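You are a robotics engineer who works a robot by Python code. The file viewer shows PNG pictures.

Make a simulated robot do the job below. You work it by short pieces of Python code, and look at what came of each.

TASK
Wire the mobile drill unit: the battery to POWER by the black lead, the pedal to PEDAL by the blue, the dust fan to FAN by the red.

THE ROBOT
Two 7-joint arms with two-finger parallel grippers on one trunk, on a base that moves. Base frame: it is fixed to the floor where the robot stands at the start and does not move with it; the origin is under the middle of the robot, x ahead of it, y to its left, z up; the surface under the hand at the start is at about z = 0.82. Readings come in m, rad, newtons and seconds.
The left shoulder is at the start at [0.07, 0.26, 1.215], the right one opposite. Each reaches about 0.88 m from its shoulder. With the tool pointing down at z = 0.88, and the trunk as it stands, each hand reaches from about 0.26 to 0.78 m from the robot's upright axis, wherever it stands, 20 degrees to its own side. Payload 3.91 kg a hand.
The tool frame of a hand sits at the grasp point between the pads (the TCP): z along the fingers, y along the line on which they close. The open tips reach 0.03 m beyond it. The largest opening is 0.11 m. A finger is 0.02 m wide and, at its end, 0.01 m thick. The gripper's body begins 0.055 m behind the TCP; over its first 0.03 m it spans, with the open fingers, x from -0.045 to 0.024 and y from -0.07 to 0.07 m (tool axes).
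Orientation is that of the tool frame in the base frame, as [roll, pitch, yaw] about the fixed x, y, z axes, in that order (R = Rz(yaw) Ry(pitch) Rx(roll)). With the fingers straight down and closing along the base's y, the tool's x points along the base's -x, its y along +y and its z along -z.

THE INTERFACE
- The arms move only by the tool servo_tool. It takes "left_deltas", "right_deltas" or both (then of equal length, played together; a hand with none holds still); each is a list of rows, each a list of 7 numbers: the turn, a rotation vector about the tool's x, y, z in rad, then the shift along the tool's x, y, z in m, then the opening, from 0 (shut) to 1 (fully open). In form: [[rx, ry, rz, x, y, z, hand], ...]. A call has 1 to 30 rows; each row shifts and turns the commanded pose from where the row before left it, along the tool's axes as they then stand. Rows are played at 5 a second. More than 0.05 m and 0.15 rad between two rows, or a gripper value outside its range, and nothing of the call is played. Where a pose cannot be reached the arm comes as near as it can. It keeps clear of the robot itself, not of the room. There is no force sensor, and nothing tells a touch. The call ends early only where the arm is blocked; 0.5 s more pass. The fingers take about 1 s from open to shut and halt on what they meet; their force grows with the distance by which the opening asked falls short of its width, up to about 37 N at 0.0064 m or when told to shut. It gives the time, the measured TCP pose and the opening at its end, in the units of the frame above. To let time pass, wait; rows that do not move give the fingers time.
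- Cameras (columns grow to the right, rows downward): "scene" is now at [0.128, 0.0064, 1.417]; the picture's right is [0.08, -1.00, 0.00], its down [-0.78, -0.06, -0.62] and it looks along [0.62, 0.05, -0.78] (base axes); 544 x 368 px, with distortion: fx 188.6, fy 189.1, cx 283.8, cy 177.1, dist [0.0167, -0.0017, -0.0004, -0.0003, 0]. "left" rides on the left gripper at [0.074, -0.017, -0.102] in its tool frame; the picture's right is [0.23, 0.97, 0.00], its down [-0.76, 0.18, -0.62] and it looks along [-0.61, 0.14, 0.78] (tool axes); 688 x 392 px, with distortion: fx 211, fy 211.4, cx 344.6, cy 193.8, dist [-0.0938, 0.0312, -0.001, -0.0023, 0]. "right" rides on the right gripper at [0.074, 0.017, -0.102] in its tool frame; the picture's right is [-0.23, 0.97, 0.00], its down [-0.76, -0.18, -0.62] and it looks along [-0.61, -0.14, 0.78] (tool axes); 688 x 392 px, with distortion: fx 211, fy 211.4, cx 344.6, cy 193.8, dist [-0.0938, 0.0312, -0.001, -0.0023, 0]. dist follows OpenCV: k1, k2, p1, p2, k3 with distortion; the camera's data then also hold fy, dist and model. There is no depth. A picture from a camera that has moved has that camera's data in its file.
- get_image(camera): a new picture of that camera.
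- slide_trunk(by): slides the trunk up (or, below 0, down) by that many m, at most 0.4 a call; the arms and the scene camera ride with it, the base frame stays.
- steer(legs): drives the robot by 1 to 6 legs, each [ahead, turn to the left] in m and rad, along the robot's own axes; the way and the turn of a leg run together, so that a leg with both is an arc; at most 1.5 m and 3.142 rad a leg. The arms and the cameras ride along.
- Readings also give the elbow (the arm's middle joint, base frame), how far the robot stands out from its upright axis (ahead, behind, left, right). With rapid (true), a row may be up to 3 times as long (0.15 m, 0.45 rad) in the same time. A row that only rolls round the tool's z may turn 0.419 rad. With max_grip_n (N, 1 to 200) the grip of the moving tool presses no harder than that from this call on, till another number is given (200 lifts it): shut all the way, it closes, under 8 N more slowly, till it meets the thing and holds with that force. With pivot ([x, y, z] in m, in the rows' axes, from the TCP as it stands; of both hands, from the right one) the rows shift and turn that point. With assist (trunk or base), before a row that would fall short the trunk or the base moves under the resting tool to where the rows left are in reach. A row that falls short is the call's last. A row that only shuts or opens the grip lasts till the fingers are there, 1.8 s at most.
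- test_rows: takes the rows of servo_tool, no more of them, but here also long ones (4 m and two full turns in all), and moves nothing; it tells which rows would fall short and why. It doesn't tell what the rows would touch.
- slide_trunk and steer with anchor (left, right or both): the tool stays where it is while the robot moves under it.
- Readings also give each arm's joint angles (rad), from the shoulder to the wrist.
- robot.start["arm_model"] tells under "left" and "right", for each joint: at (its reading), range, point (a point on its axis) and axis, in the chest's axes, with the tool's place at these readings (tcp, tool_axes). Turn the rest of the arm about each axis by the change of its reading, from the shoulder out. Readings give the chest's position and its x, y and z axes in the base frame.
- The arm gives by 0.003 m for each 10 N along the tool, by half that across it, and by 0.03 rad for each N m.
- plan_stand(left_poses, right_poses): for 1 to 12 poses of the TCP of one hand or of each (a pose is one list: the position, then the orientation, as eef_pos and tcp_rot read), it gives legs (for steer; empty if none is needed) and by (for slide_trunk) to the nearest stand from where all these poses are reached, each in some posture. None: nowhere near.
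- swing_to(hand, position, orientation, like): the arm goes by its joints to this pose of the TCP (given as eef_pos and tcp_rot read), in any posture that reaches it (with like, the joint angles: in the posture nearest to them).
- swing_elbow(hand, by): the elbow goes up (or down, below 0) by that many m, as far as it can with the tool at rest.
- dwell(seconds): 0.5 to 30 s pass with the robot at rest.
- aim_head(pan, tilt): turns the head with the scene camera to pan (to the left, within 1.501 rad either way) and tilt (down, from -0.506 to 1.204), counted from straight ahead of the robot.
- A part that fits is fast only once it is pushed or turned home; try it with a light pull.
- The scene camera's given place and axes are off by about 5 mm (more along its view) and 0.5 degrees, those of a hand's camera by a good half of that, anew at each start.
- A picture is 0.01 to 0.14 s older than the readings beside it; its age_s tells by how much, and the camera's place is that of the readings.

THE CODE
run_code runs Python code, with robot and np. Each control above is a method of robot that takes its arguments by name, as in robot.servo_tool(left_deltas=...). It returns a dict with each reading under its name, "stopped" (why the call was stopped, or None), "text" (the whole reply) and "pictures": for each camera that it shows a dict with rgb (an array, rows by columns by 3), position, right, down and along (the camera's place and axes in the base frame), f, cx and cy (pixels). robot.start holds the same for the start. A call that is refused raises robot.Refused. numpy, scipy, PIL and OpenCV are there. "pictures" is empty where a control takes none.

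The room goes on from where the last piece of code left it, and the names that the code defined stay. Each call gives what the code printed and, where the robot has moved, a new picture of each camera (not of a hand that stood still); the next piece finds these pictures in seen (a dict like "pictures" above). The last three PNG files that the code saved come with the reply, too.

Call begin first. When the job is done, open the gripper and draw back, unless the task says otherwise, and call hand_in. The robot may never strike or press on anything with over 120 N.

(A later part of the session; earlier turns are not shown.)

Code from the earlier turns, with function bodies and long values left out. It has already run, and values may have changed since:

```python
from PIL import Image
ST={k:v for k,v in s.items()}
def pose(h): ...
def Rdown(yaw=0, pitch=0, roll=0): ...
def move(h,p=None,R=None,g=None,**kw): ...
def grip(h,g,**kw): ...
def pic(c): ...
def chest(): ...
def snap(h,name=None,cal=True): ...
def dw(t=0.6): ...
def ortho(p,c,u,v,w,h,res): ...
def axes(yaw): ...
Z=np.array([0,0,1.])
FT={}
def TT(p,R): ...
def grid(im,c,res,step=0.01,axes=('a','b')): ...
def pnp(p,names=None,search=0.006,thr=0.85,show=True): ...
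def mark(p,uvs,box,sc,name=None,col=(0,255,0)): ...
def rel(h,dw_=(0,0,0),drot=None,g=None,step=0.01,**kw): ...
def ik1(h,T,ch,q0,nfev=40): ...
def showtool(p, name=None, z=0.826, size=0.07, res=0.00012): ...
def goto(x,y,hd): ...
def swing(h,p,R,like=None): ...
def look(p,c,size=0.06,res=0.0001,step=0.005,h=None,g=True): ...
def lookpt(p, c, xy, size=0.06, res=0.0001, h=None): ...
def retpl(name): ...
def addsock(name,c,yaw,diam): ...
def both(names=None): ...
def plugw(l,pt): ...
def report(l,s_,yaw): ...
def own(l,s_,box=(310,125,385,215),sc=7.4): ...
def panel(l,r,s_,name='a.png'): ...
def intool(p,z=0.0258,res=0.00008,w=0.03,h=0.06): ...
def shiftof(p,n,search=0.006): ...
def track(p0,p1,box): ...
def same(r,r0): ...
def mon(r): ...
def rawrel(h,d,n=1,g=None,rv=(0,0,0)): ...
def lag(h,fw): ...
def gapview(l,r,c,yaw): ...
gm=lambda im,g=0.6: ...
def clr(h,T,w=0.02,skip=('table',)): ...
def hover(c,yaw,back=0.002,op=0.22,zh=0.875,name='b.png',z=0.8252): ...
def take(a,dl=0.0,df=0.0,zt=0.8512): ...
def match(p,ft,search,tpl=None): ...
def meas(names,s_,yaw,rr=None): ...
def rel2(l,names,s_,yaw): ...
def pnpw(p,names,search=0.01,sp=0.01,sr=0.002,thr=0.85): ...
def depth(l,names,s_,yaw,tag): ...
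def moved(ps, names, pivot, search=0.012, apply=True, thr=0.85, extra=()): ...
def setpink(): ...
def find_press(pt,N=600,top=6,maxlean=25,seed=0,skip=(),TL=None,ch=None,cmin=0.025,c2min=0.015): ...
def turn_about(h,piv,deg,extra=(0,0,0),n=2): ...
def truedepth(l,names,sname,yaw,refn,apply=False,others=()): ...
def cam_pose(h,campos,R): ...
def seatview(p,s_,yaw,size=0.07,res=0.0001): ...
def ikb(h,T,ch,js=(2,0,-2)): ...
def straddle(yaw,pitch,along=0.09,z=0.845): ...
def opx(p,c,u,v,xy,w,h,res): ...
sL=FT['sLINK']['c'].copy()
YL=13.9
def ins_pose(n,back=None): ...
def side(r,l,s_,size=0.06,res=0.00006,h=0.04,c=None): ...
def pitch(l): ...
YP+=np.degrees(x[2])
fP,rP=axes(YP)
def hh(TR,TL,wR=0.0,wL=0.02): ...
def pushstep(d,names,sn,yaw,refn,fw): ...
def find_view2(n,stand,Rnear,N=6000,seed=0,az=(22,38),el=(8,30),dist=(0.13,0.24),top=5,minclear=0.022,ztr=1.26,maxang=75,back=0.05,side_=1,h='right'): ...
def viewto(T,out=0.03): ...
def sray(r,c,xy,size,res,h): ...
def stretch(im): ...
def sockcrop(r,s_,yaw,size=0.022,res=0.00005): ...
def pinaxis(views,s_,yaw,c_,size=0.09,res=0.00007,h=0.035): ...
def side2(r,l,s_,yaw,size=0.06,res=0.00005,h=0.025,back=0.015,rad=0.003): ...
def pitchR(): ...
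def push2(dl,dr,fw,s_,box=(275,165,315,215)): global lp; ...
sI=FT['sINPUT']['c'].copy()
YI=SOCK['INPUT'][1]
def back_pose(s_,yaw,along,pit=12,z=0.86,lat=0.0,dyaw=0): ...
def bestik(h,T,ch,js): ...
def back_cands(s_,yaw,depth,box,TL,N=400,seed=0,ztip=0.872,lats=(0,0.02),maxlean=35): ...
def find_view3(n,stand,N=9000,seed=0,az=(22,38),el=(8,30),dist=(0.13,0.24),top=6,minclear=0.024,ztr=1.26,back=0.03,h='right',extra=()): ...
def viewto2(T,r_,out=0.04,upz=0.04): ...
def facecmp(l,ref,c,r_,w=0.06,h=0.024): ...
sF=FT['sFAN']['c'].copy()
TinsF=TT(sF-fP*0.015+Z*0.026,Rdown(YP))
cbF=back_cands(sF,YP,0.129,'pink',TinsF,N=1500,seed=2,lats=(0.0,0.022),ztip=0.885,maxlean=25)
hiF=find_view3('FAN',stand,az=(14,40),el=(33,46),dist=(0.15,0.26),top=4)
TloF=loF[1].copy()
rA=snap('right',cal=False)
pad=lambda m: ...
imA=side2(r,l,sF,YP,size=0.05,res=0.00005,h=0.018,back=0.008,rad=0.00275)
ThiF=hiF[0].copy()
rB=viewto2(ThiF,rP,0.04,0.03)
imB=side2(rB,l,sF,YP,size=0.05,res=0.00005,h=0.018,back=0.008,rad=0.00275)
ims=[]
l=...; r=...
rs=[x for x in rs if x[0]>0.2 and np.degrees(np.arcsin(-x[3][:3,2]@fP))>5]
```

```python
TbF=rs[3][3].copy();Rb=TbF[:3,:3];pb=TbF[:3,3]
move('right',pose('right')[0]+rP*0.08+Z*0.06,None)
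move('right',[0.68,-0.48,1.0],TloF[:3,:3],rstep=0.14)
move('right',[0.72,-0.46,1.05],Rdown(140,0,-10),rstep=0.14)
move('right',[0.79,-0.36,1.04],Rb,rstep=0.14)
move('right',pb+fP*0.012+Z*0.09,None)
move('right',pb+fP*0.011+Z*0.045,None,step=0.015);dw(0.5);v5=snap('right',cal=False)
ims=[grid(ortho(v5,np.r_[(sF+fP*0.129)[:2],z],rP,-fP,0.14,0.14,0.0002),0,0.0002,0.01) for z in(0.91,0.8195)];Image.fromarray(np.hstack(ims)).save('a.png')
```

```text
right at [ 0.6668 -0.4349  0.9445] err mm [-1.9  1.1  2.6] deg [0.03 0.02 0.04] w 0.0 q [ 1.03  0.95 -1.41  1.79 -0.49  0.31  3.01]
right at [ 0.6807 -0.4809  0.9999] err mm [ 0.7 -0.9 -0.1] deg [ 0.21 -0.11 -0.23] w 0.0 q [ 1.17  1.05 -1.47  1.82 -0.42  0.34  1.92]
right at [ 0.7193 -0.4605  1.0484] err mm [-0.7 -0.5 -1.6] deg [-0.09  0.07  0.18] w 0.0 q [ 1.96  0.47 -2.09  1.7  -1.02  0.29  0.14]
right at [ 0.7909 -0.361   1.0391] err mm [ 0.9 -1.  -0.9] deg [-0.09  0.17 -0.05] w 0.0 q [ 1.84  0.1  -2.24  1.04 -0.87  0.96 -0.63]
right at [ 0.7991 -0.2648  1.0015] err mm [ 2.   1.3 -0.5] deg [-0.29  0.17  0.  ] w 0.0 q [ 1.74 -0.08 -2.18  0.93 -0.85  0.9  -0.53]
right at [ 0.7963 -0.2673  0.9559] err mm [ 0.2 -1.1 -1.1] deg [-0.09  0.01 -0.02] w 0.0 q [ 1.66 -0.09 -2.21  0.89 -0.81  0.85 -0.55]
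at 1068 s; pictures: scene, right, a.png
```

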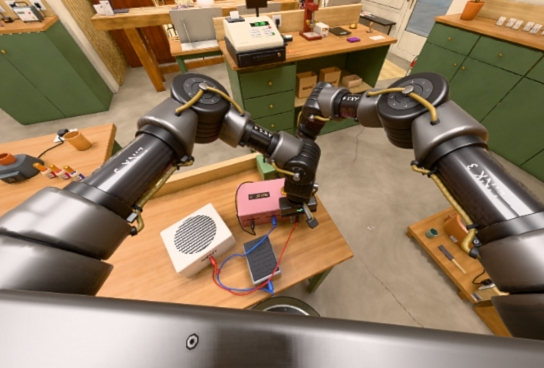

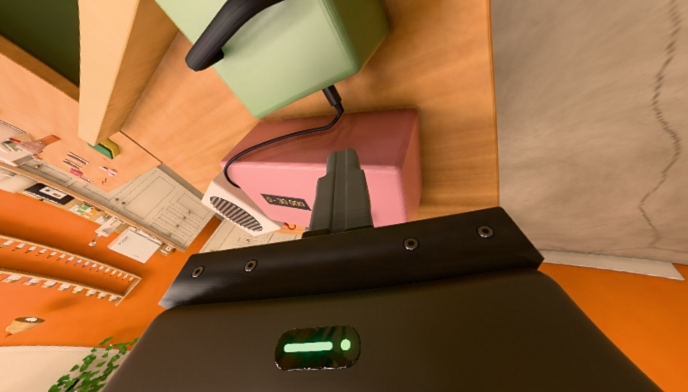

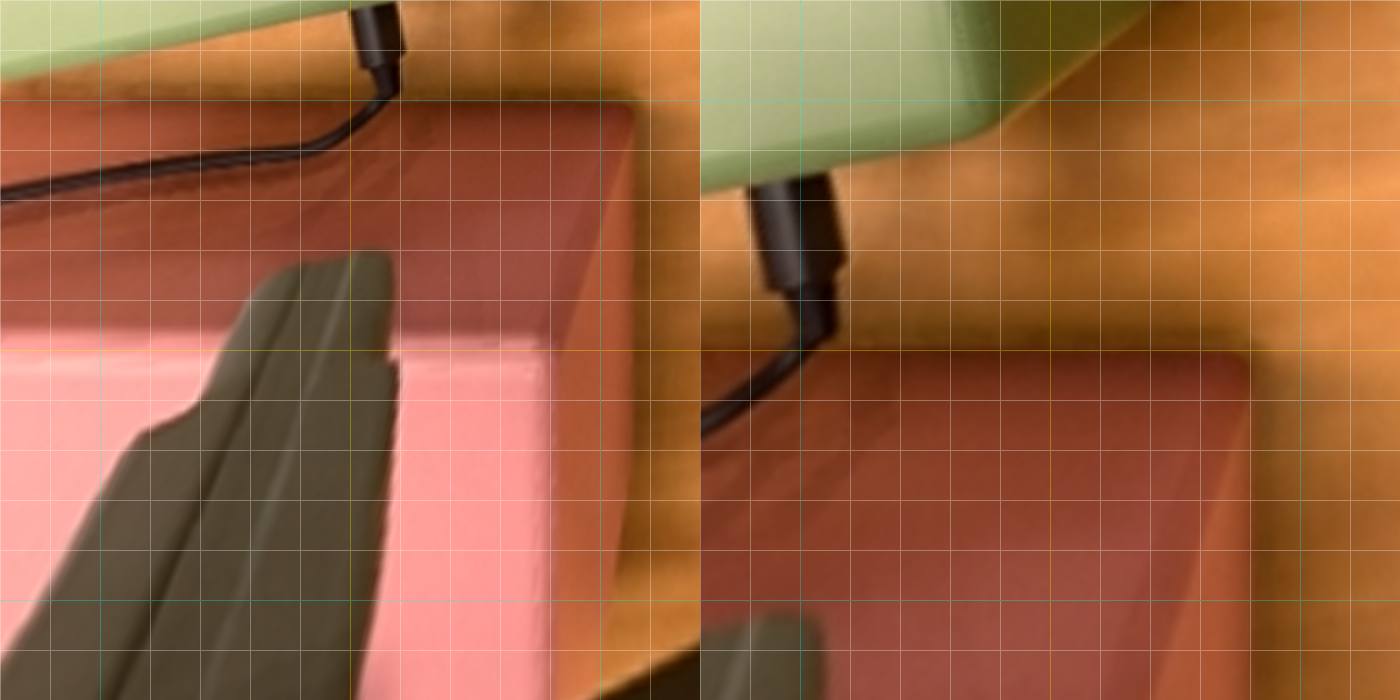

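```python
move('right',pb+fP*0.011,None,step=0.012);dw(0.5)
ubox=(400,205,470,236)
l0=snap('left',cal=False)
rawrel('right',-fP*0.0085,3);dw(0.5);l1=snap('left',cal=False);lp=l1
print(track(l0,l1,ubox),lag('right',-fP))
l=push2(0,0,fP,sF,ubox)
ims=[]
for i in range(4):
    l=push2(0.002,0.0013,fP,sF,ubox);ims.append(own(l,sF,(300,130,380,225),5.5))
Image.fromarray(np.hstack(ims)).save('a.png')
```

```text
right at [ 0.7953 -0.267   0.913 ] err mm [-0.8 -0.8  1. ] deg [-0.06  0.   -0.01] w 0.0 q [ 1.58 -0.12 -2.25  0.82 -0.77  0.84 -0.56]
(0.04, -0.05, 1.0) -0.2
L along 3.6 lag 2.8 pitch -0.29 | R along 146.1 lag -0.2 pitch 9.57 (-0.04, 0.06, 0.99)
L along 5.4 lag 1.8 pitch -0.37 | R along 146.0 lag 1.0 pitch 9.45 (0.45, -0.52, 1.0)
L along 5.2 lag 4.4 pitch -0.59 | R along 145.1 lag 1.3 pitch 9.17 (0.76, -1.2, 0.99)
L along 7.0 lag 4.1 pitch -0.90 | R along 144.8 lag 2.3 pitch 8.88 (0.82, -1.27, 0.99)
L along 9.9 lag 3.6 pitch -0.59 | R along 144.8 lag 3.7 pitch 8.77 (2.08, -2.77, 0.99)
at 1078 s; pictures: scene, right, left, a.png
```

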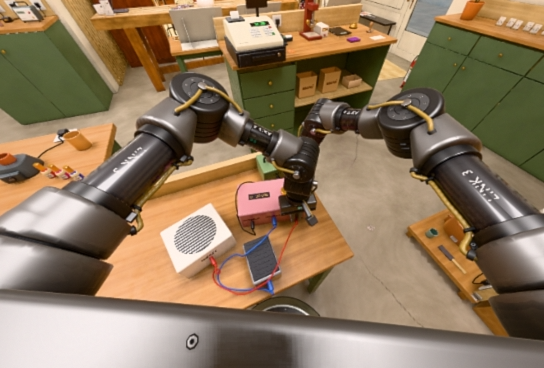

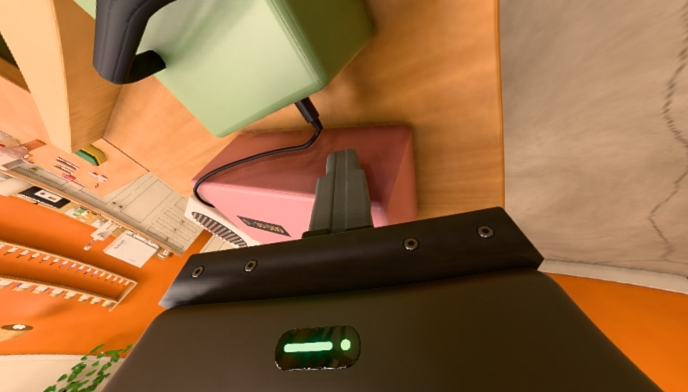

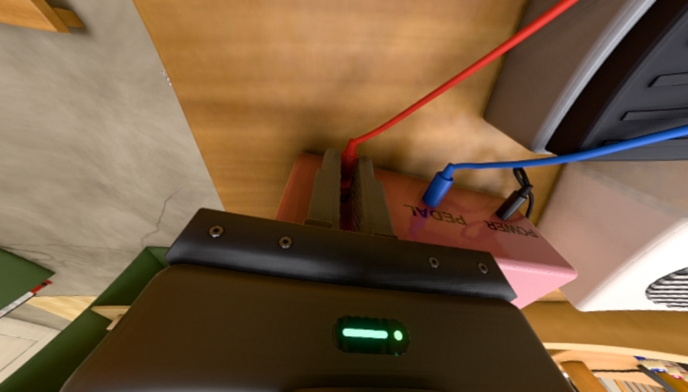

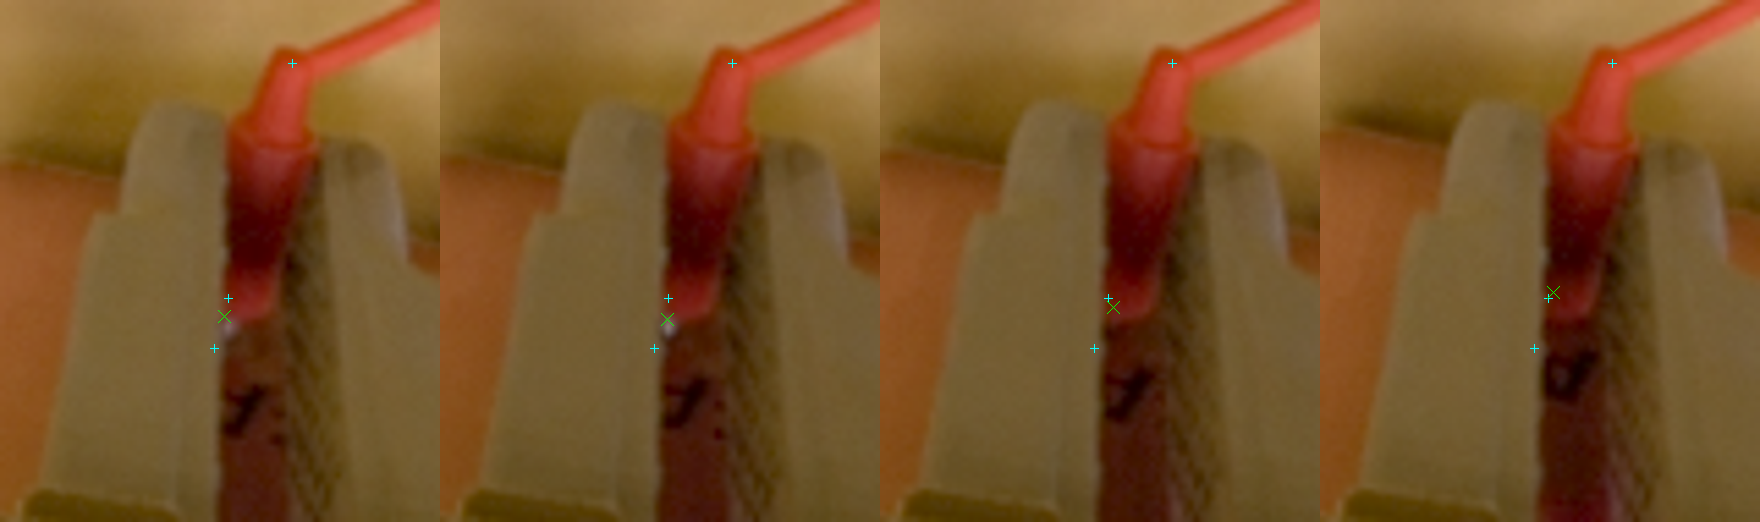

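```python
ims=[]
for i in range(3):
    l=push2(0.0017,0.0013,fP,sF,ubox);ims.append(own(l,sF,(300,130,380,225),5.5))
Image.fromarray(np.hstack(ims)).save('a.png')
```

```text
L along 9.9 lag 5.5 pitch -0.82 | R along 143.5 lag 3.6 pitch 8.65 (0.16, -0.28, 0.99)
L along 9.6 lag 7.1 pitch -1.10 | R along 143.4 lag 4.8 pitch 8.37 (0.16, -0.13, 1.0)
L along 9.7 lag 8.7 pitch -1.44 | R along 143.2 lag 5.9 pitch 8.08 (0.12, -0.22, 1.0)
at 1082 s; pictures: scene, a.png
```

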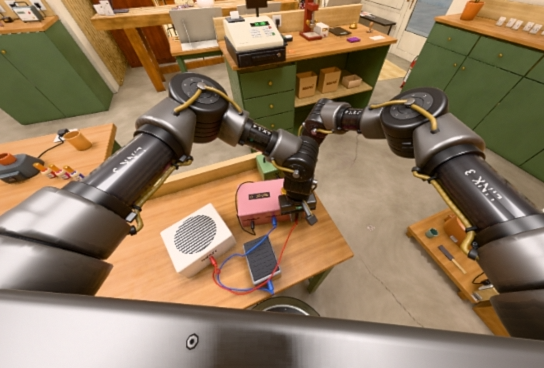

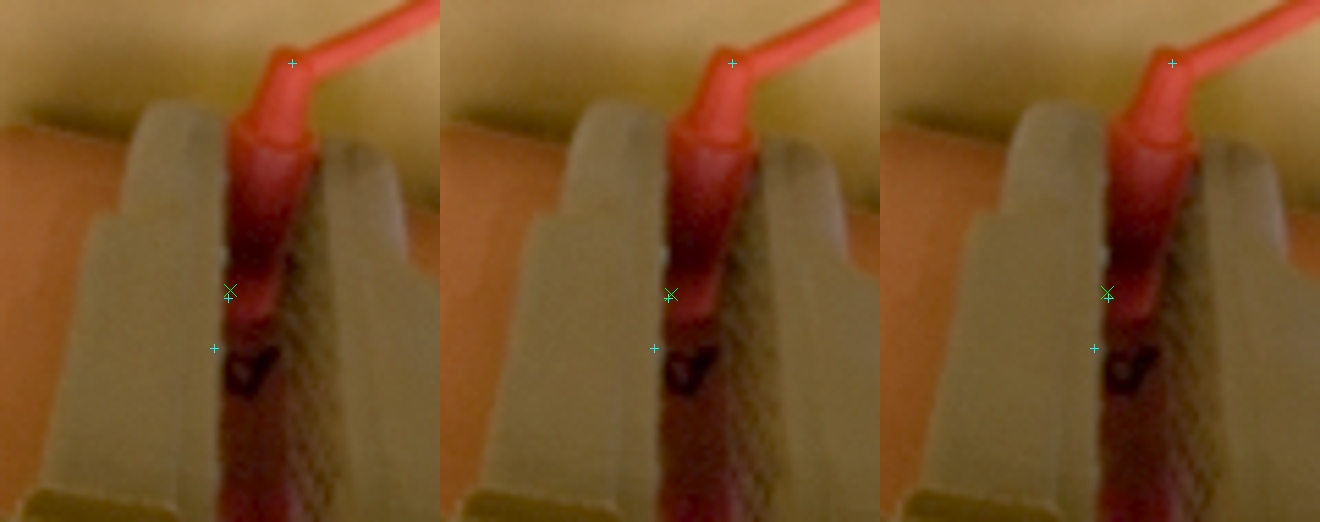

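```python
l=push2(-0.004,-0.003,fP,sF,ubox)
l=push2(-0.004,-0.003,fP,sF,ubox)
rawrel('right',fP*0.006,2);dw(0.5)
rel('right',fP*0.003+Z*0.08,step=0.02)
l=push2(0,0,fP,sF,ubox)
l=push2(-0.002,0,fP,sF,ubox)
l=push2(-0.0015,0,fP,sF,ubox)
l=push2(0.0035,0,fP,sF,ubox)
l=push2(-0.001,0,fP,sF,ubox)
grip('left',0.24);dw(0.5);l=snap('left',cal=False)
rawrel('left',Z*0.02-fP*0.003,2)
rel('left',-fP*0.008+Z*0.08);dw()
move('right',[0.79,-0.38,1.05],None)
Image.fromarray(own(l,sF,(300,130,380,225),6)).save('a.png')
```

```text
L along 9.5 lag 4.9 pitch -0.83 | R along 143.6 lag 3.3 pitch 8.82 (-0.3, 0.32, 0.99)
L along 9.3 lag 1.2 pitch -0.25 | R along 144.9 lag 1.6 pitch 9.40 (-0.19, 0.42, 0.99)
right at [ 0.7907 -0.2676  0.9933] err mm [-2.5 -1.1  1. ] deg [-0.1   0.    0.12] w 0.0 q [ 1.73 -0.05 -2.15  0.98 -0.85  0.84 -0.52]
L along 9.3 lag 1.2 pitch -0.19 | R along 150.5 lag -1.5 pitch 9.63 (-0.06, 0.11, 1.0)
L along 9.6 lag -0.6 pitch 0.10 | R along 150.9 lag -1.1 pitch 9.80 (-0.23, 0.22, 1.0)
L along 7.9 lag -0.9 pitch 0.08 | R along 150.8 lag -1.2 pitch 9.80 (-0.33, 0.46, 0.99)
L along 8.0 lag 2.5 pitch -0.10 | R along 150.3 lag -1.7 pitch 9.68 (0.18, -0.15, 1.0)
L along 7.9 lag 1.5 pitch -0.11 | R along 150.3 lag -1.7 pitch 9.68 (0.0, 0.02, 1.0)
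width 0.0264
left at [ 0.6141 -0.2535  0.9853] err mm [-0.2  0.8 -0.5] deg [-0.09 -0.   -0.09] w 0.0264 q [ 1.8  -0.07 -1.91  1.84 -1.17  0.14 -2.55]
right at [ 0.7896 -0.3811  1.0498] err mm [-0.4 -1.1 -0.2] deg [ 0.03 -0.05  0.03] w 0.0 q [ 1.86  0.13 -2.25  1.05 -0.89  0.98 -0.67]
at 1098 s; pictures: scene, right, left, a.png
```

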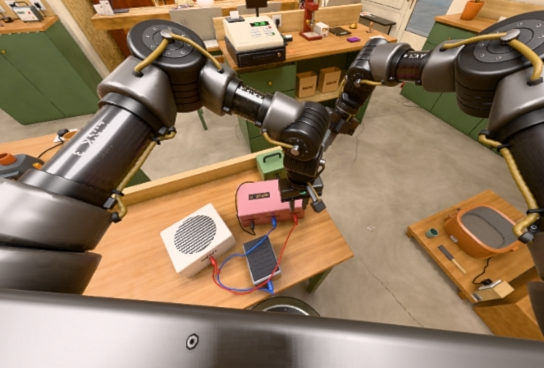

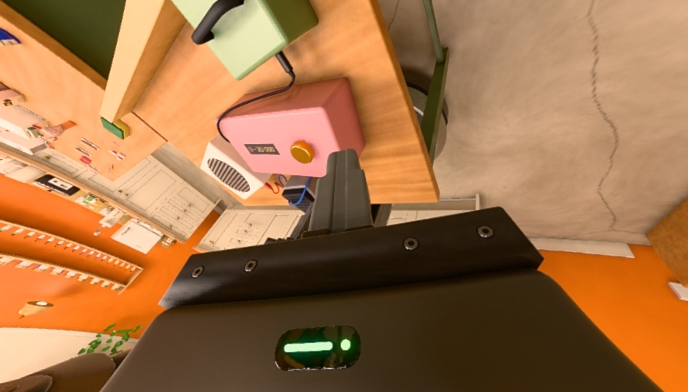

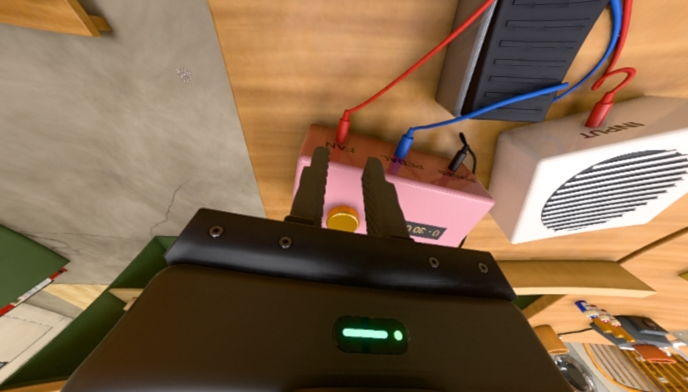

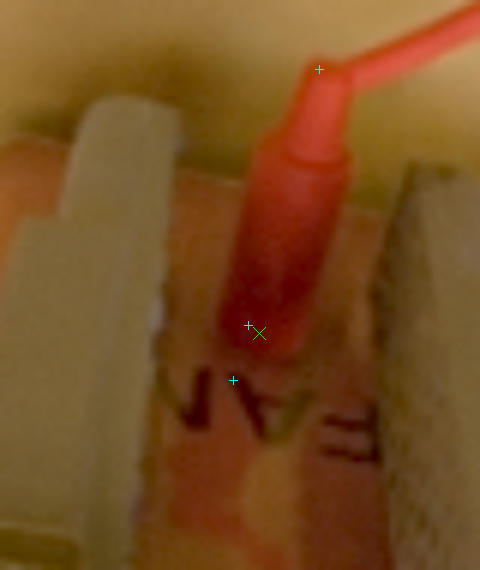

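```python
move('right',[0.70,-0.50,1.08],Rdown(140,0,-10),rstep=0.14)
def graze(s_,yaw,hgt=0.21):
    f_,r_=axes(yaw);R=Rdown(yaw+90);p=cam_pose('left',s_-f_*0.006+r_*0.035+Z*hgt,R)
    print(p,clr('left',TT(p,R),0.026))
    move('left',[p[0],p[1],max(p[2],1.0)],R,rstep=0.14,quiet=True);move('left',p,None,quiet=True);dw();v=snap('left',cal=False)
    return v,seatview(v,s_,yaw)
G={}
for n,s_,yw in[('FAN',sF,YP),('PEDAL',FT['sPEDAL']['c'],YP),('POWER',FT['sPOWER']['c'],YP)]:
    G[n]=graze(s_,yw)
G['INPUT']=graze(sI,YI,0.225)
Image.fromarray(np.hstack([G[n][1] for n in G])).save('a.png')
```

```text
right at [ 0.6993 -0.501   1.078 ] err mm [-0.7 -1.  -2. ] deg [0.16 0.01 0.01] w 0.0 q [ 2.03  0.58 -2.08  1.74 -1.08  0.33  0.08]
[ 0.6138 -0.2119  0.9656] {'pink': 20.7}
[ 0.6112 -0.1372  0.9657] {'pink': 20.8, 'pedal': 37.3}
[ 0.6086 -0.0624  0.9658] {'pink': 20.9, 'fan': 32.2}
[0.4951 0.0507 0.9807] {}
Traceback (most recent call last):
  File "code182", line 10, in <module>
    G['INPUT']=graze(sI,YI,0.225)
               ~~~~~^^^^^^^^^^^^^
  File "code182", line 5, in graze
    move('left',[p[0],p[1],max(p[2],1.0)],R,rstep=0.14,quiet=True);move('left',p,None,quiet=True);dw();v=snap('left',cal=False)
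    ~~~~^^^^^^^^^^^^^^^^^^^^^^^^^^^^^^^^^^^^^^^^^^^^^^^^^^^^^^^^^^
  File "code3", line 45, in move
    def move(h,p=None,R=None,g=None,**kw): return path(h,[(p,R)],g,**kw)
                                                  ~~~~^^^^^^^^^^^^^^^^^^
  File "code17", line 19, in path
    if 'fall short' in t: raise RuntimeError(t)
                          ^^^^^^^^^^^^^^^^^^^^^
RuntimeError: left hand would fall short: row 2, 3, 4, 5, 6 (row 2: joint 4 at its end (1 is at the shoulder); short by 0.006 m and 0.017 rad; the last pose is in reach with the trunk moved by -0.3 m; with assist the robot looks for a place from which the rows are in reach)
at 1109 s; pictures: scene, right, left
```

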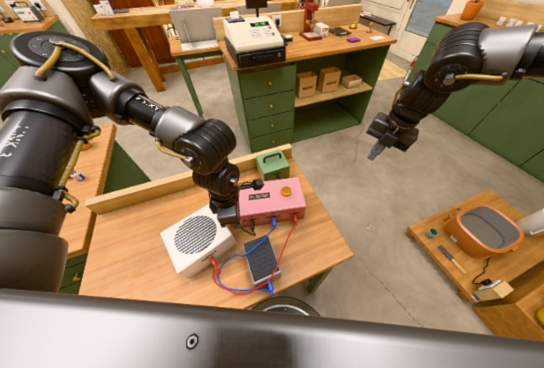

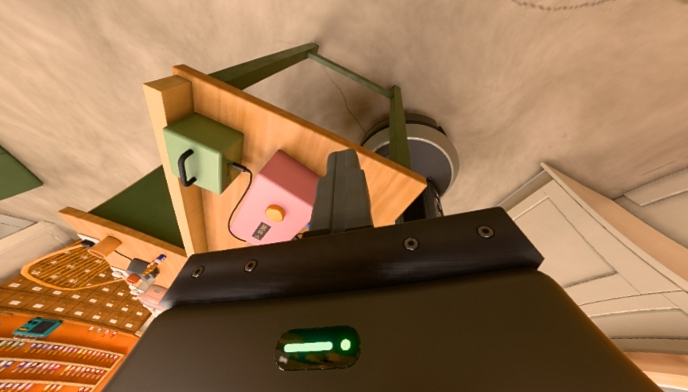

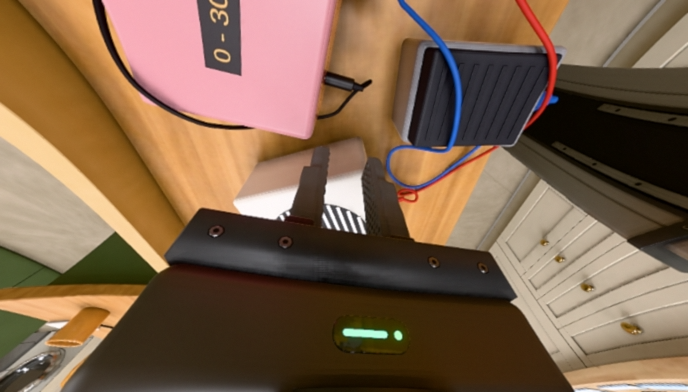

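```python
Image.fromarray(np.hstack([G[n][1] for n in G])).save('a.png')
```

```text
at 1109 s; pictures: a.png
```

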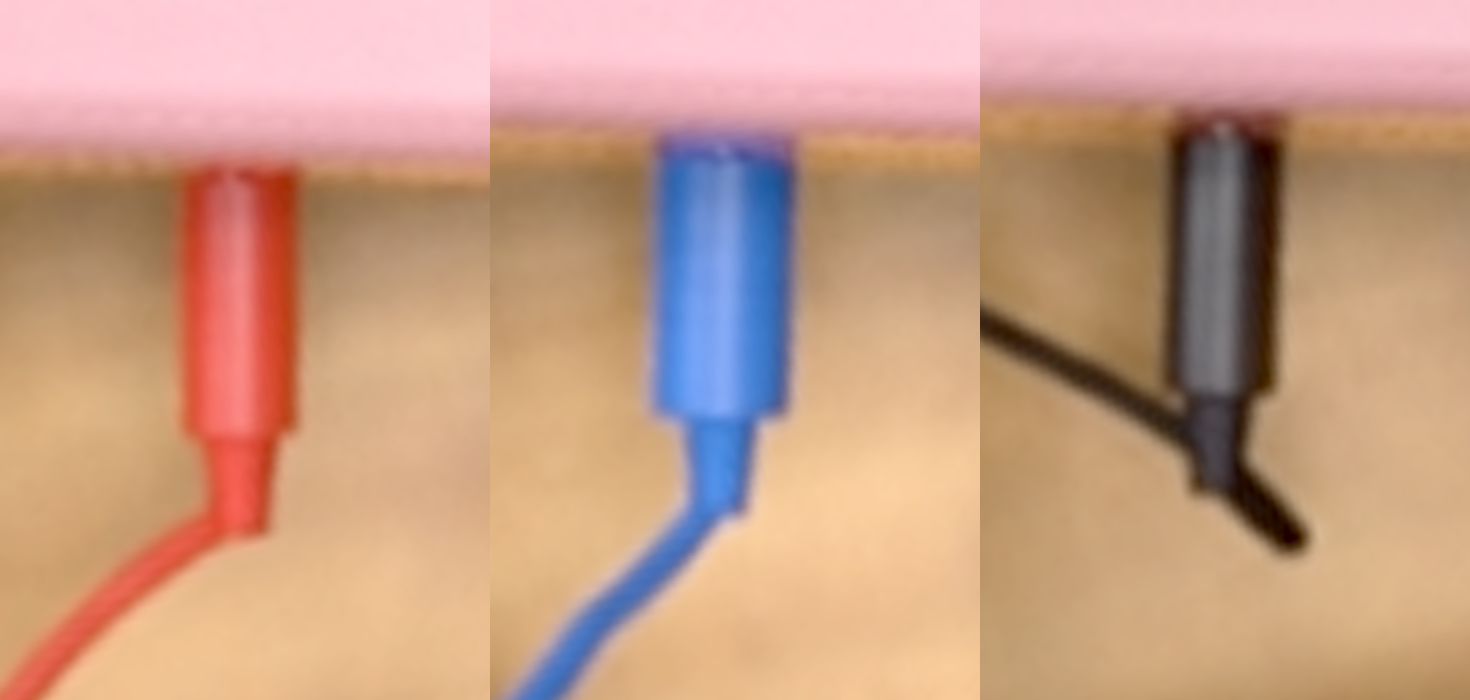

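```python
rel('left',[0,0,0.06])
H_={}
H_['OUT']=graze(np.array([0.8275,-0.217,0.8595]),14,0.26)
move('left',[0.62,-0.12,1.04],Rdown(95))
goto(0.06,-0.10,0)
H_['INPUT']=graze(sI,YI,0.225)
H_['LINK']=graze(sL,YL,0.24)
Image.fromarray(np.hstack([H_[n][1] for n in H_])).save('a.png')
```

```text
left at [ 0.6086 -0.0633  1.0272] err mm [-0.1 -0.2  1.4] deg [-0.12 -0.06 -0.01] w 0.0264 q [ 1.94  0.41 -1.93  2.4  -1.18  0.08 -0.93]
[ 0.7929 -0.1819  1.0157] {}
left at [ 0.6183 -0.1201  1.0397] err mm [-1.7 -0.1 -0.3] deg [-0.02 -0.38  0.2 ] w 0.0264 q [ 1.92  0.29 -1.86  2.25 -1.22  0.15 -0.88]
[[0, -0.02489674530134023], [-0.15160910262909677, 0], [0, 0.2628967453013402]]
base [0.0629, -0.103, -0.003]
[0.4951 0.0507 0.9807] {}
[ 0.4175 -0.1055  0.9958] {}
at 1125 s; pictures: scene, right, left, a.png
```

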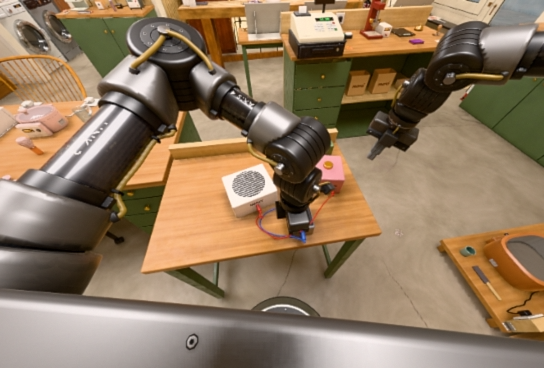

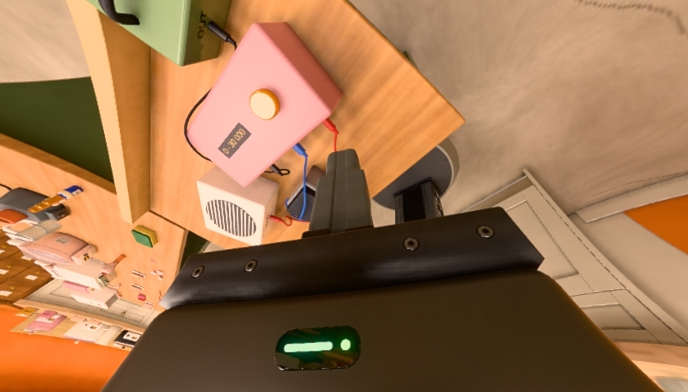

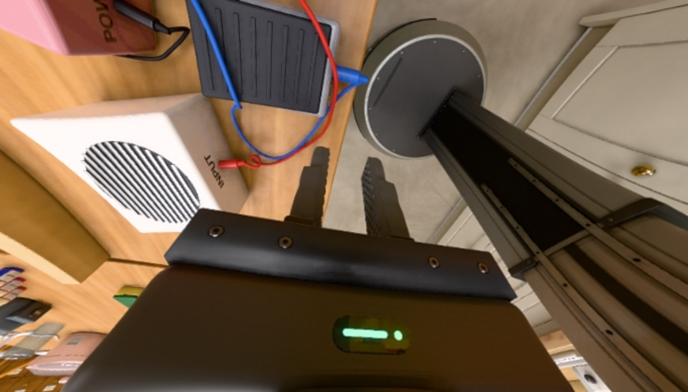

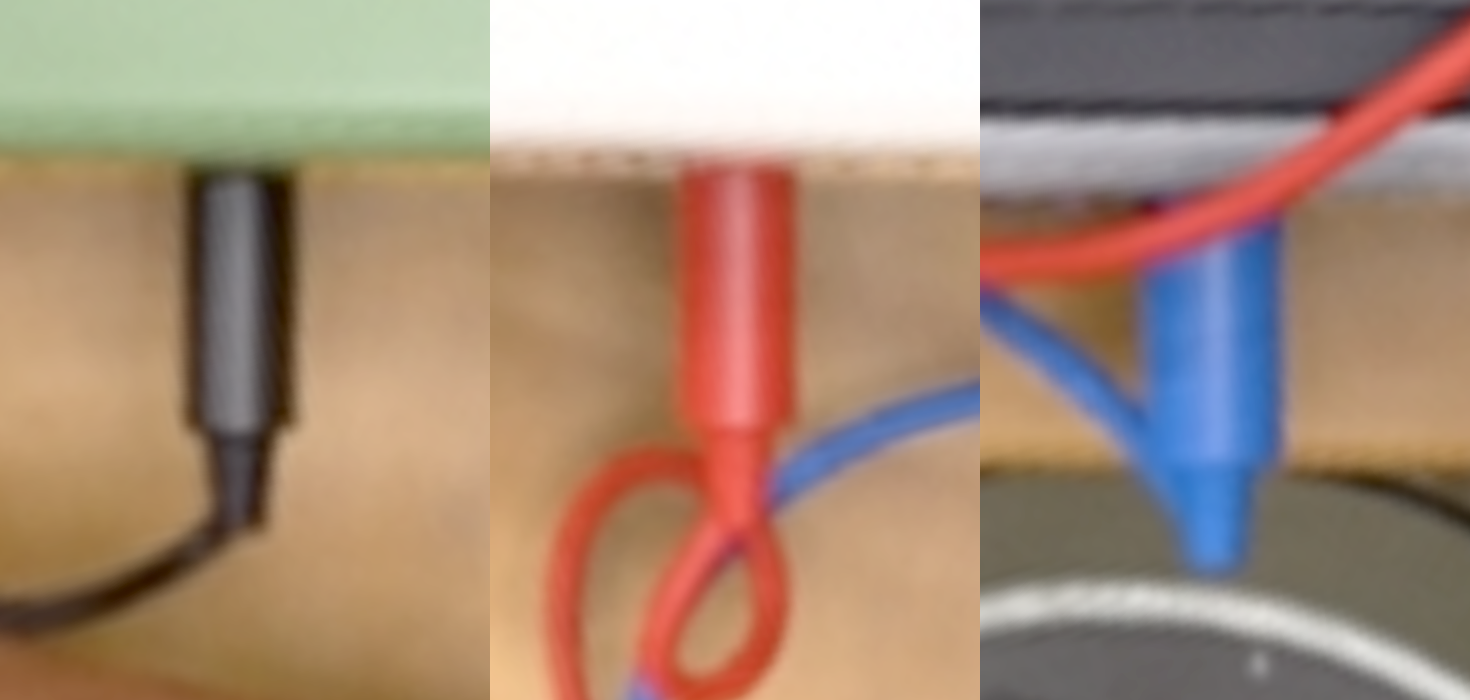

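```python
rel('left',[0,0.02,0.08])
move('left',[0.46,0.26,1.12],Rdown(90),rstep=0.14)
move('right',[0.52,-0.48,1.12],None)
grip('left',1.0);grip('right',1.0)
dw(5)
p=pic('scene');Image.fromarray(mark(p,[],(200,115,370,260),7)).save('a.png')
print(pose('left')[0],pose('right')[0],ST['left_grip_width'],ST['right_grip_width'])
```

```text
left at [ 0.4164 -0.0846  1.0753] err mm [-0.9  0.8 -0.6] deg [ 0.02 -0.1   0.  ] w 0.0264 q [ 2.02  0.01 -1.75  2.18 -1.18  0.27 -0.72]
left at [0.4589 0.2593 1.1222] err mm [-1.1 -0.7  2.2] deg [-0.34  0.26 -0.13] w 0.0264 q [ 2.39  0.94 -2.2   2.28 -1.32  0.39 -1.9 ]
right at [ 0.519  -0.482   1.1197] err mm [-1.  -2.  -0.3] deg [ 0.05 -0.15  0.11] w 0.0 q [ 2.29  1.02 -2.14  2.06 -1.27  0.36 -0.1 ]
width 0.11
width 0.1102
[0.4609 0.2597 1.1221] [ 0.5204 -0.4807  1.1198] 0.11 0.1102
at 1139 s; pictures: scene, right, left, a.png
```

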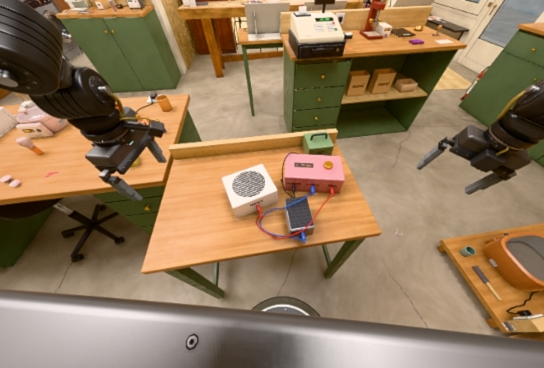

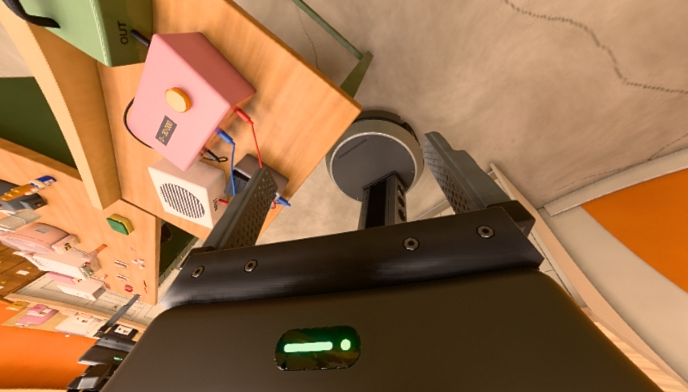

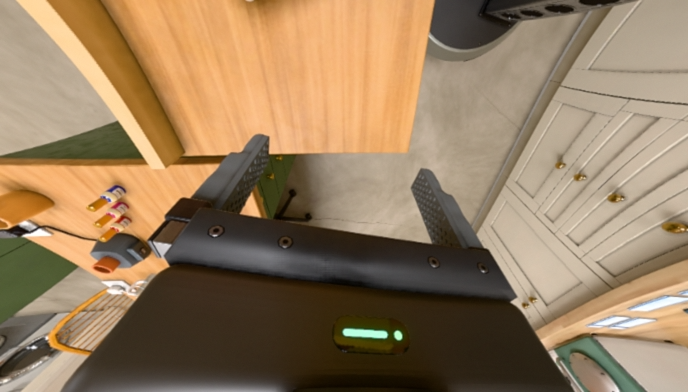

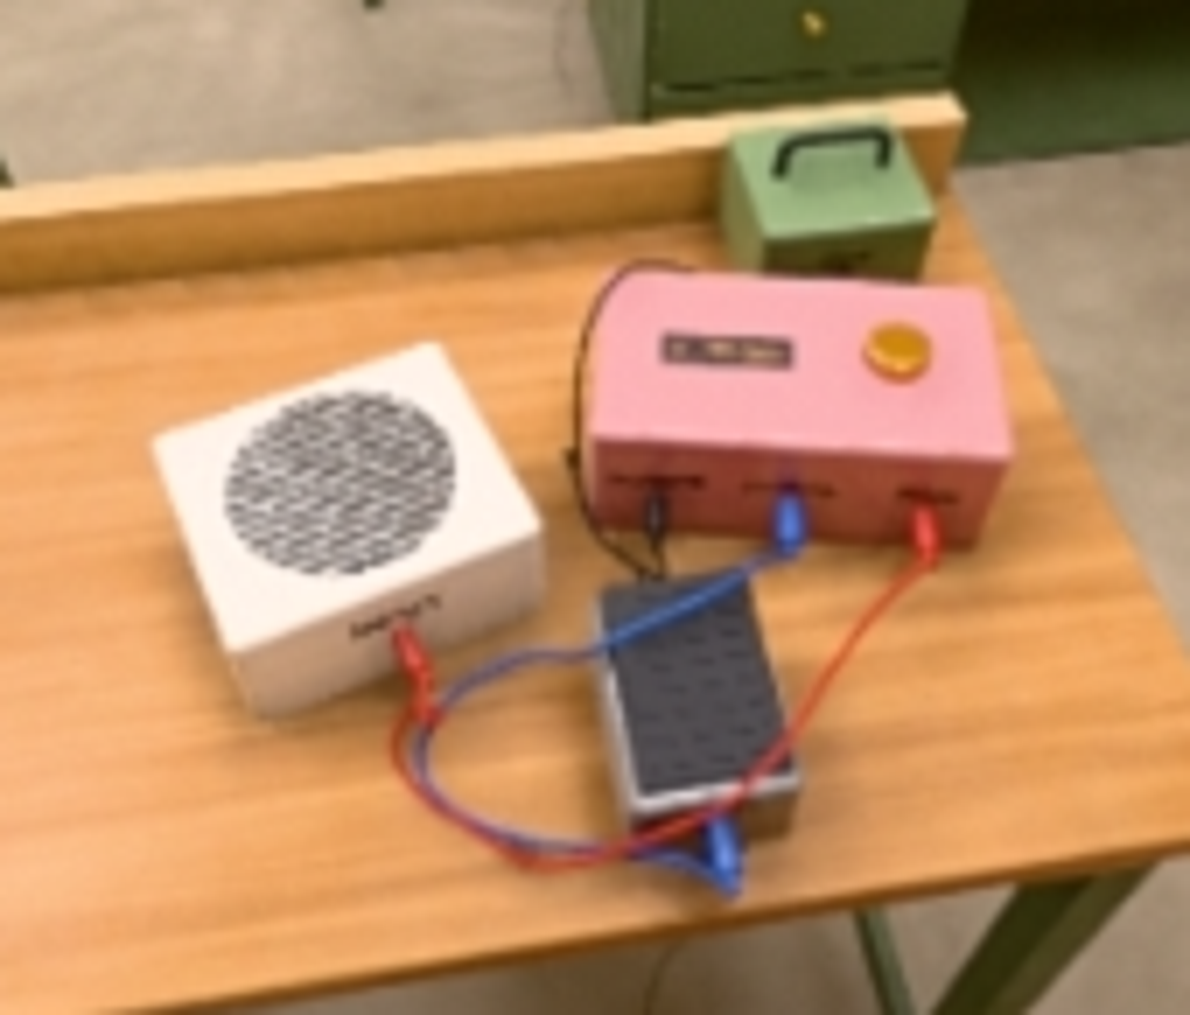

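Request:
hand_in()

```text
Handed in.
```

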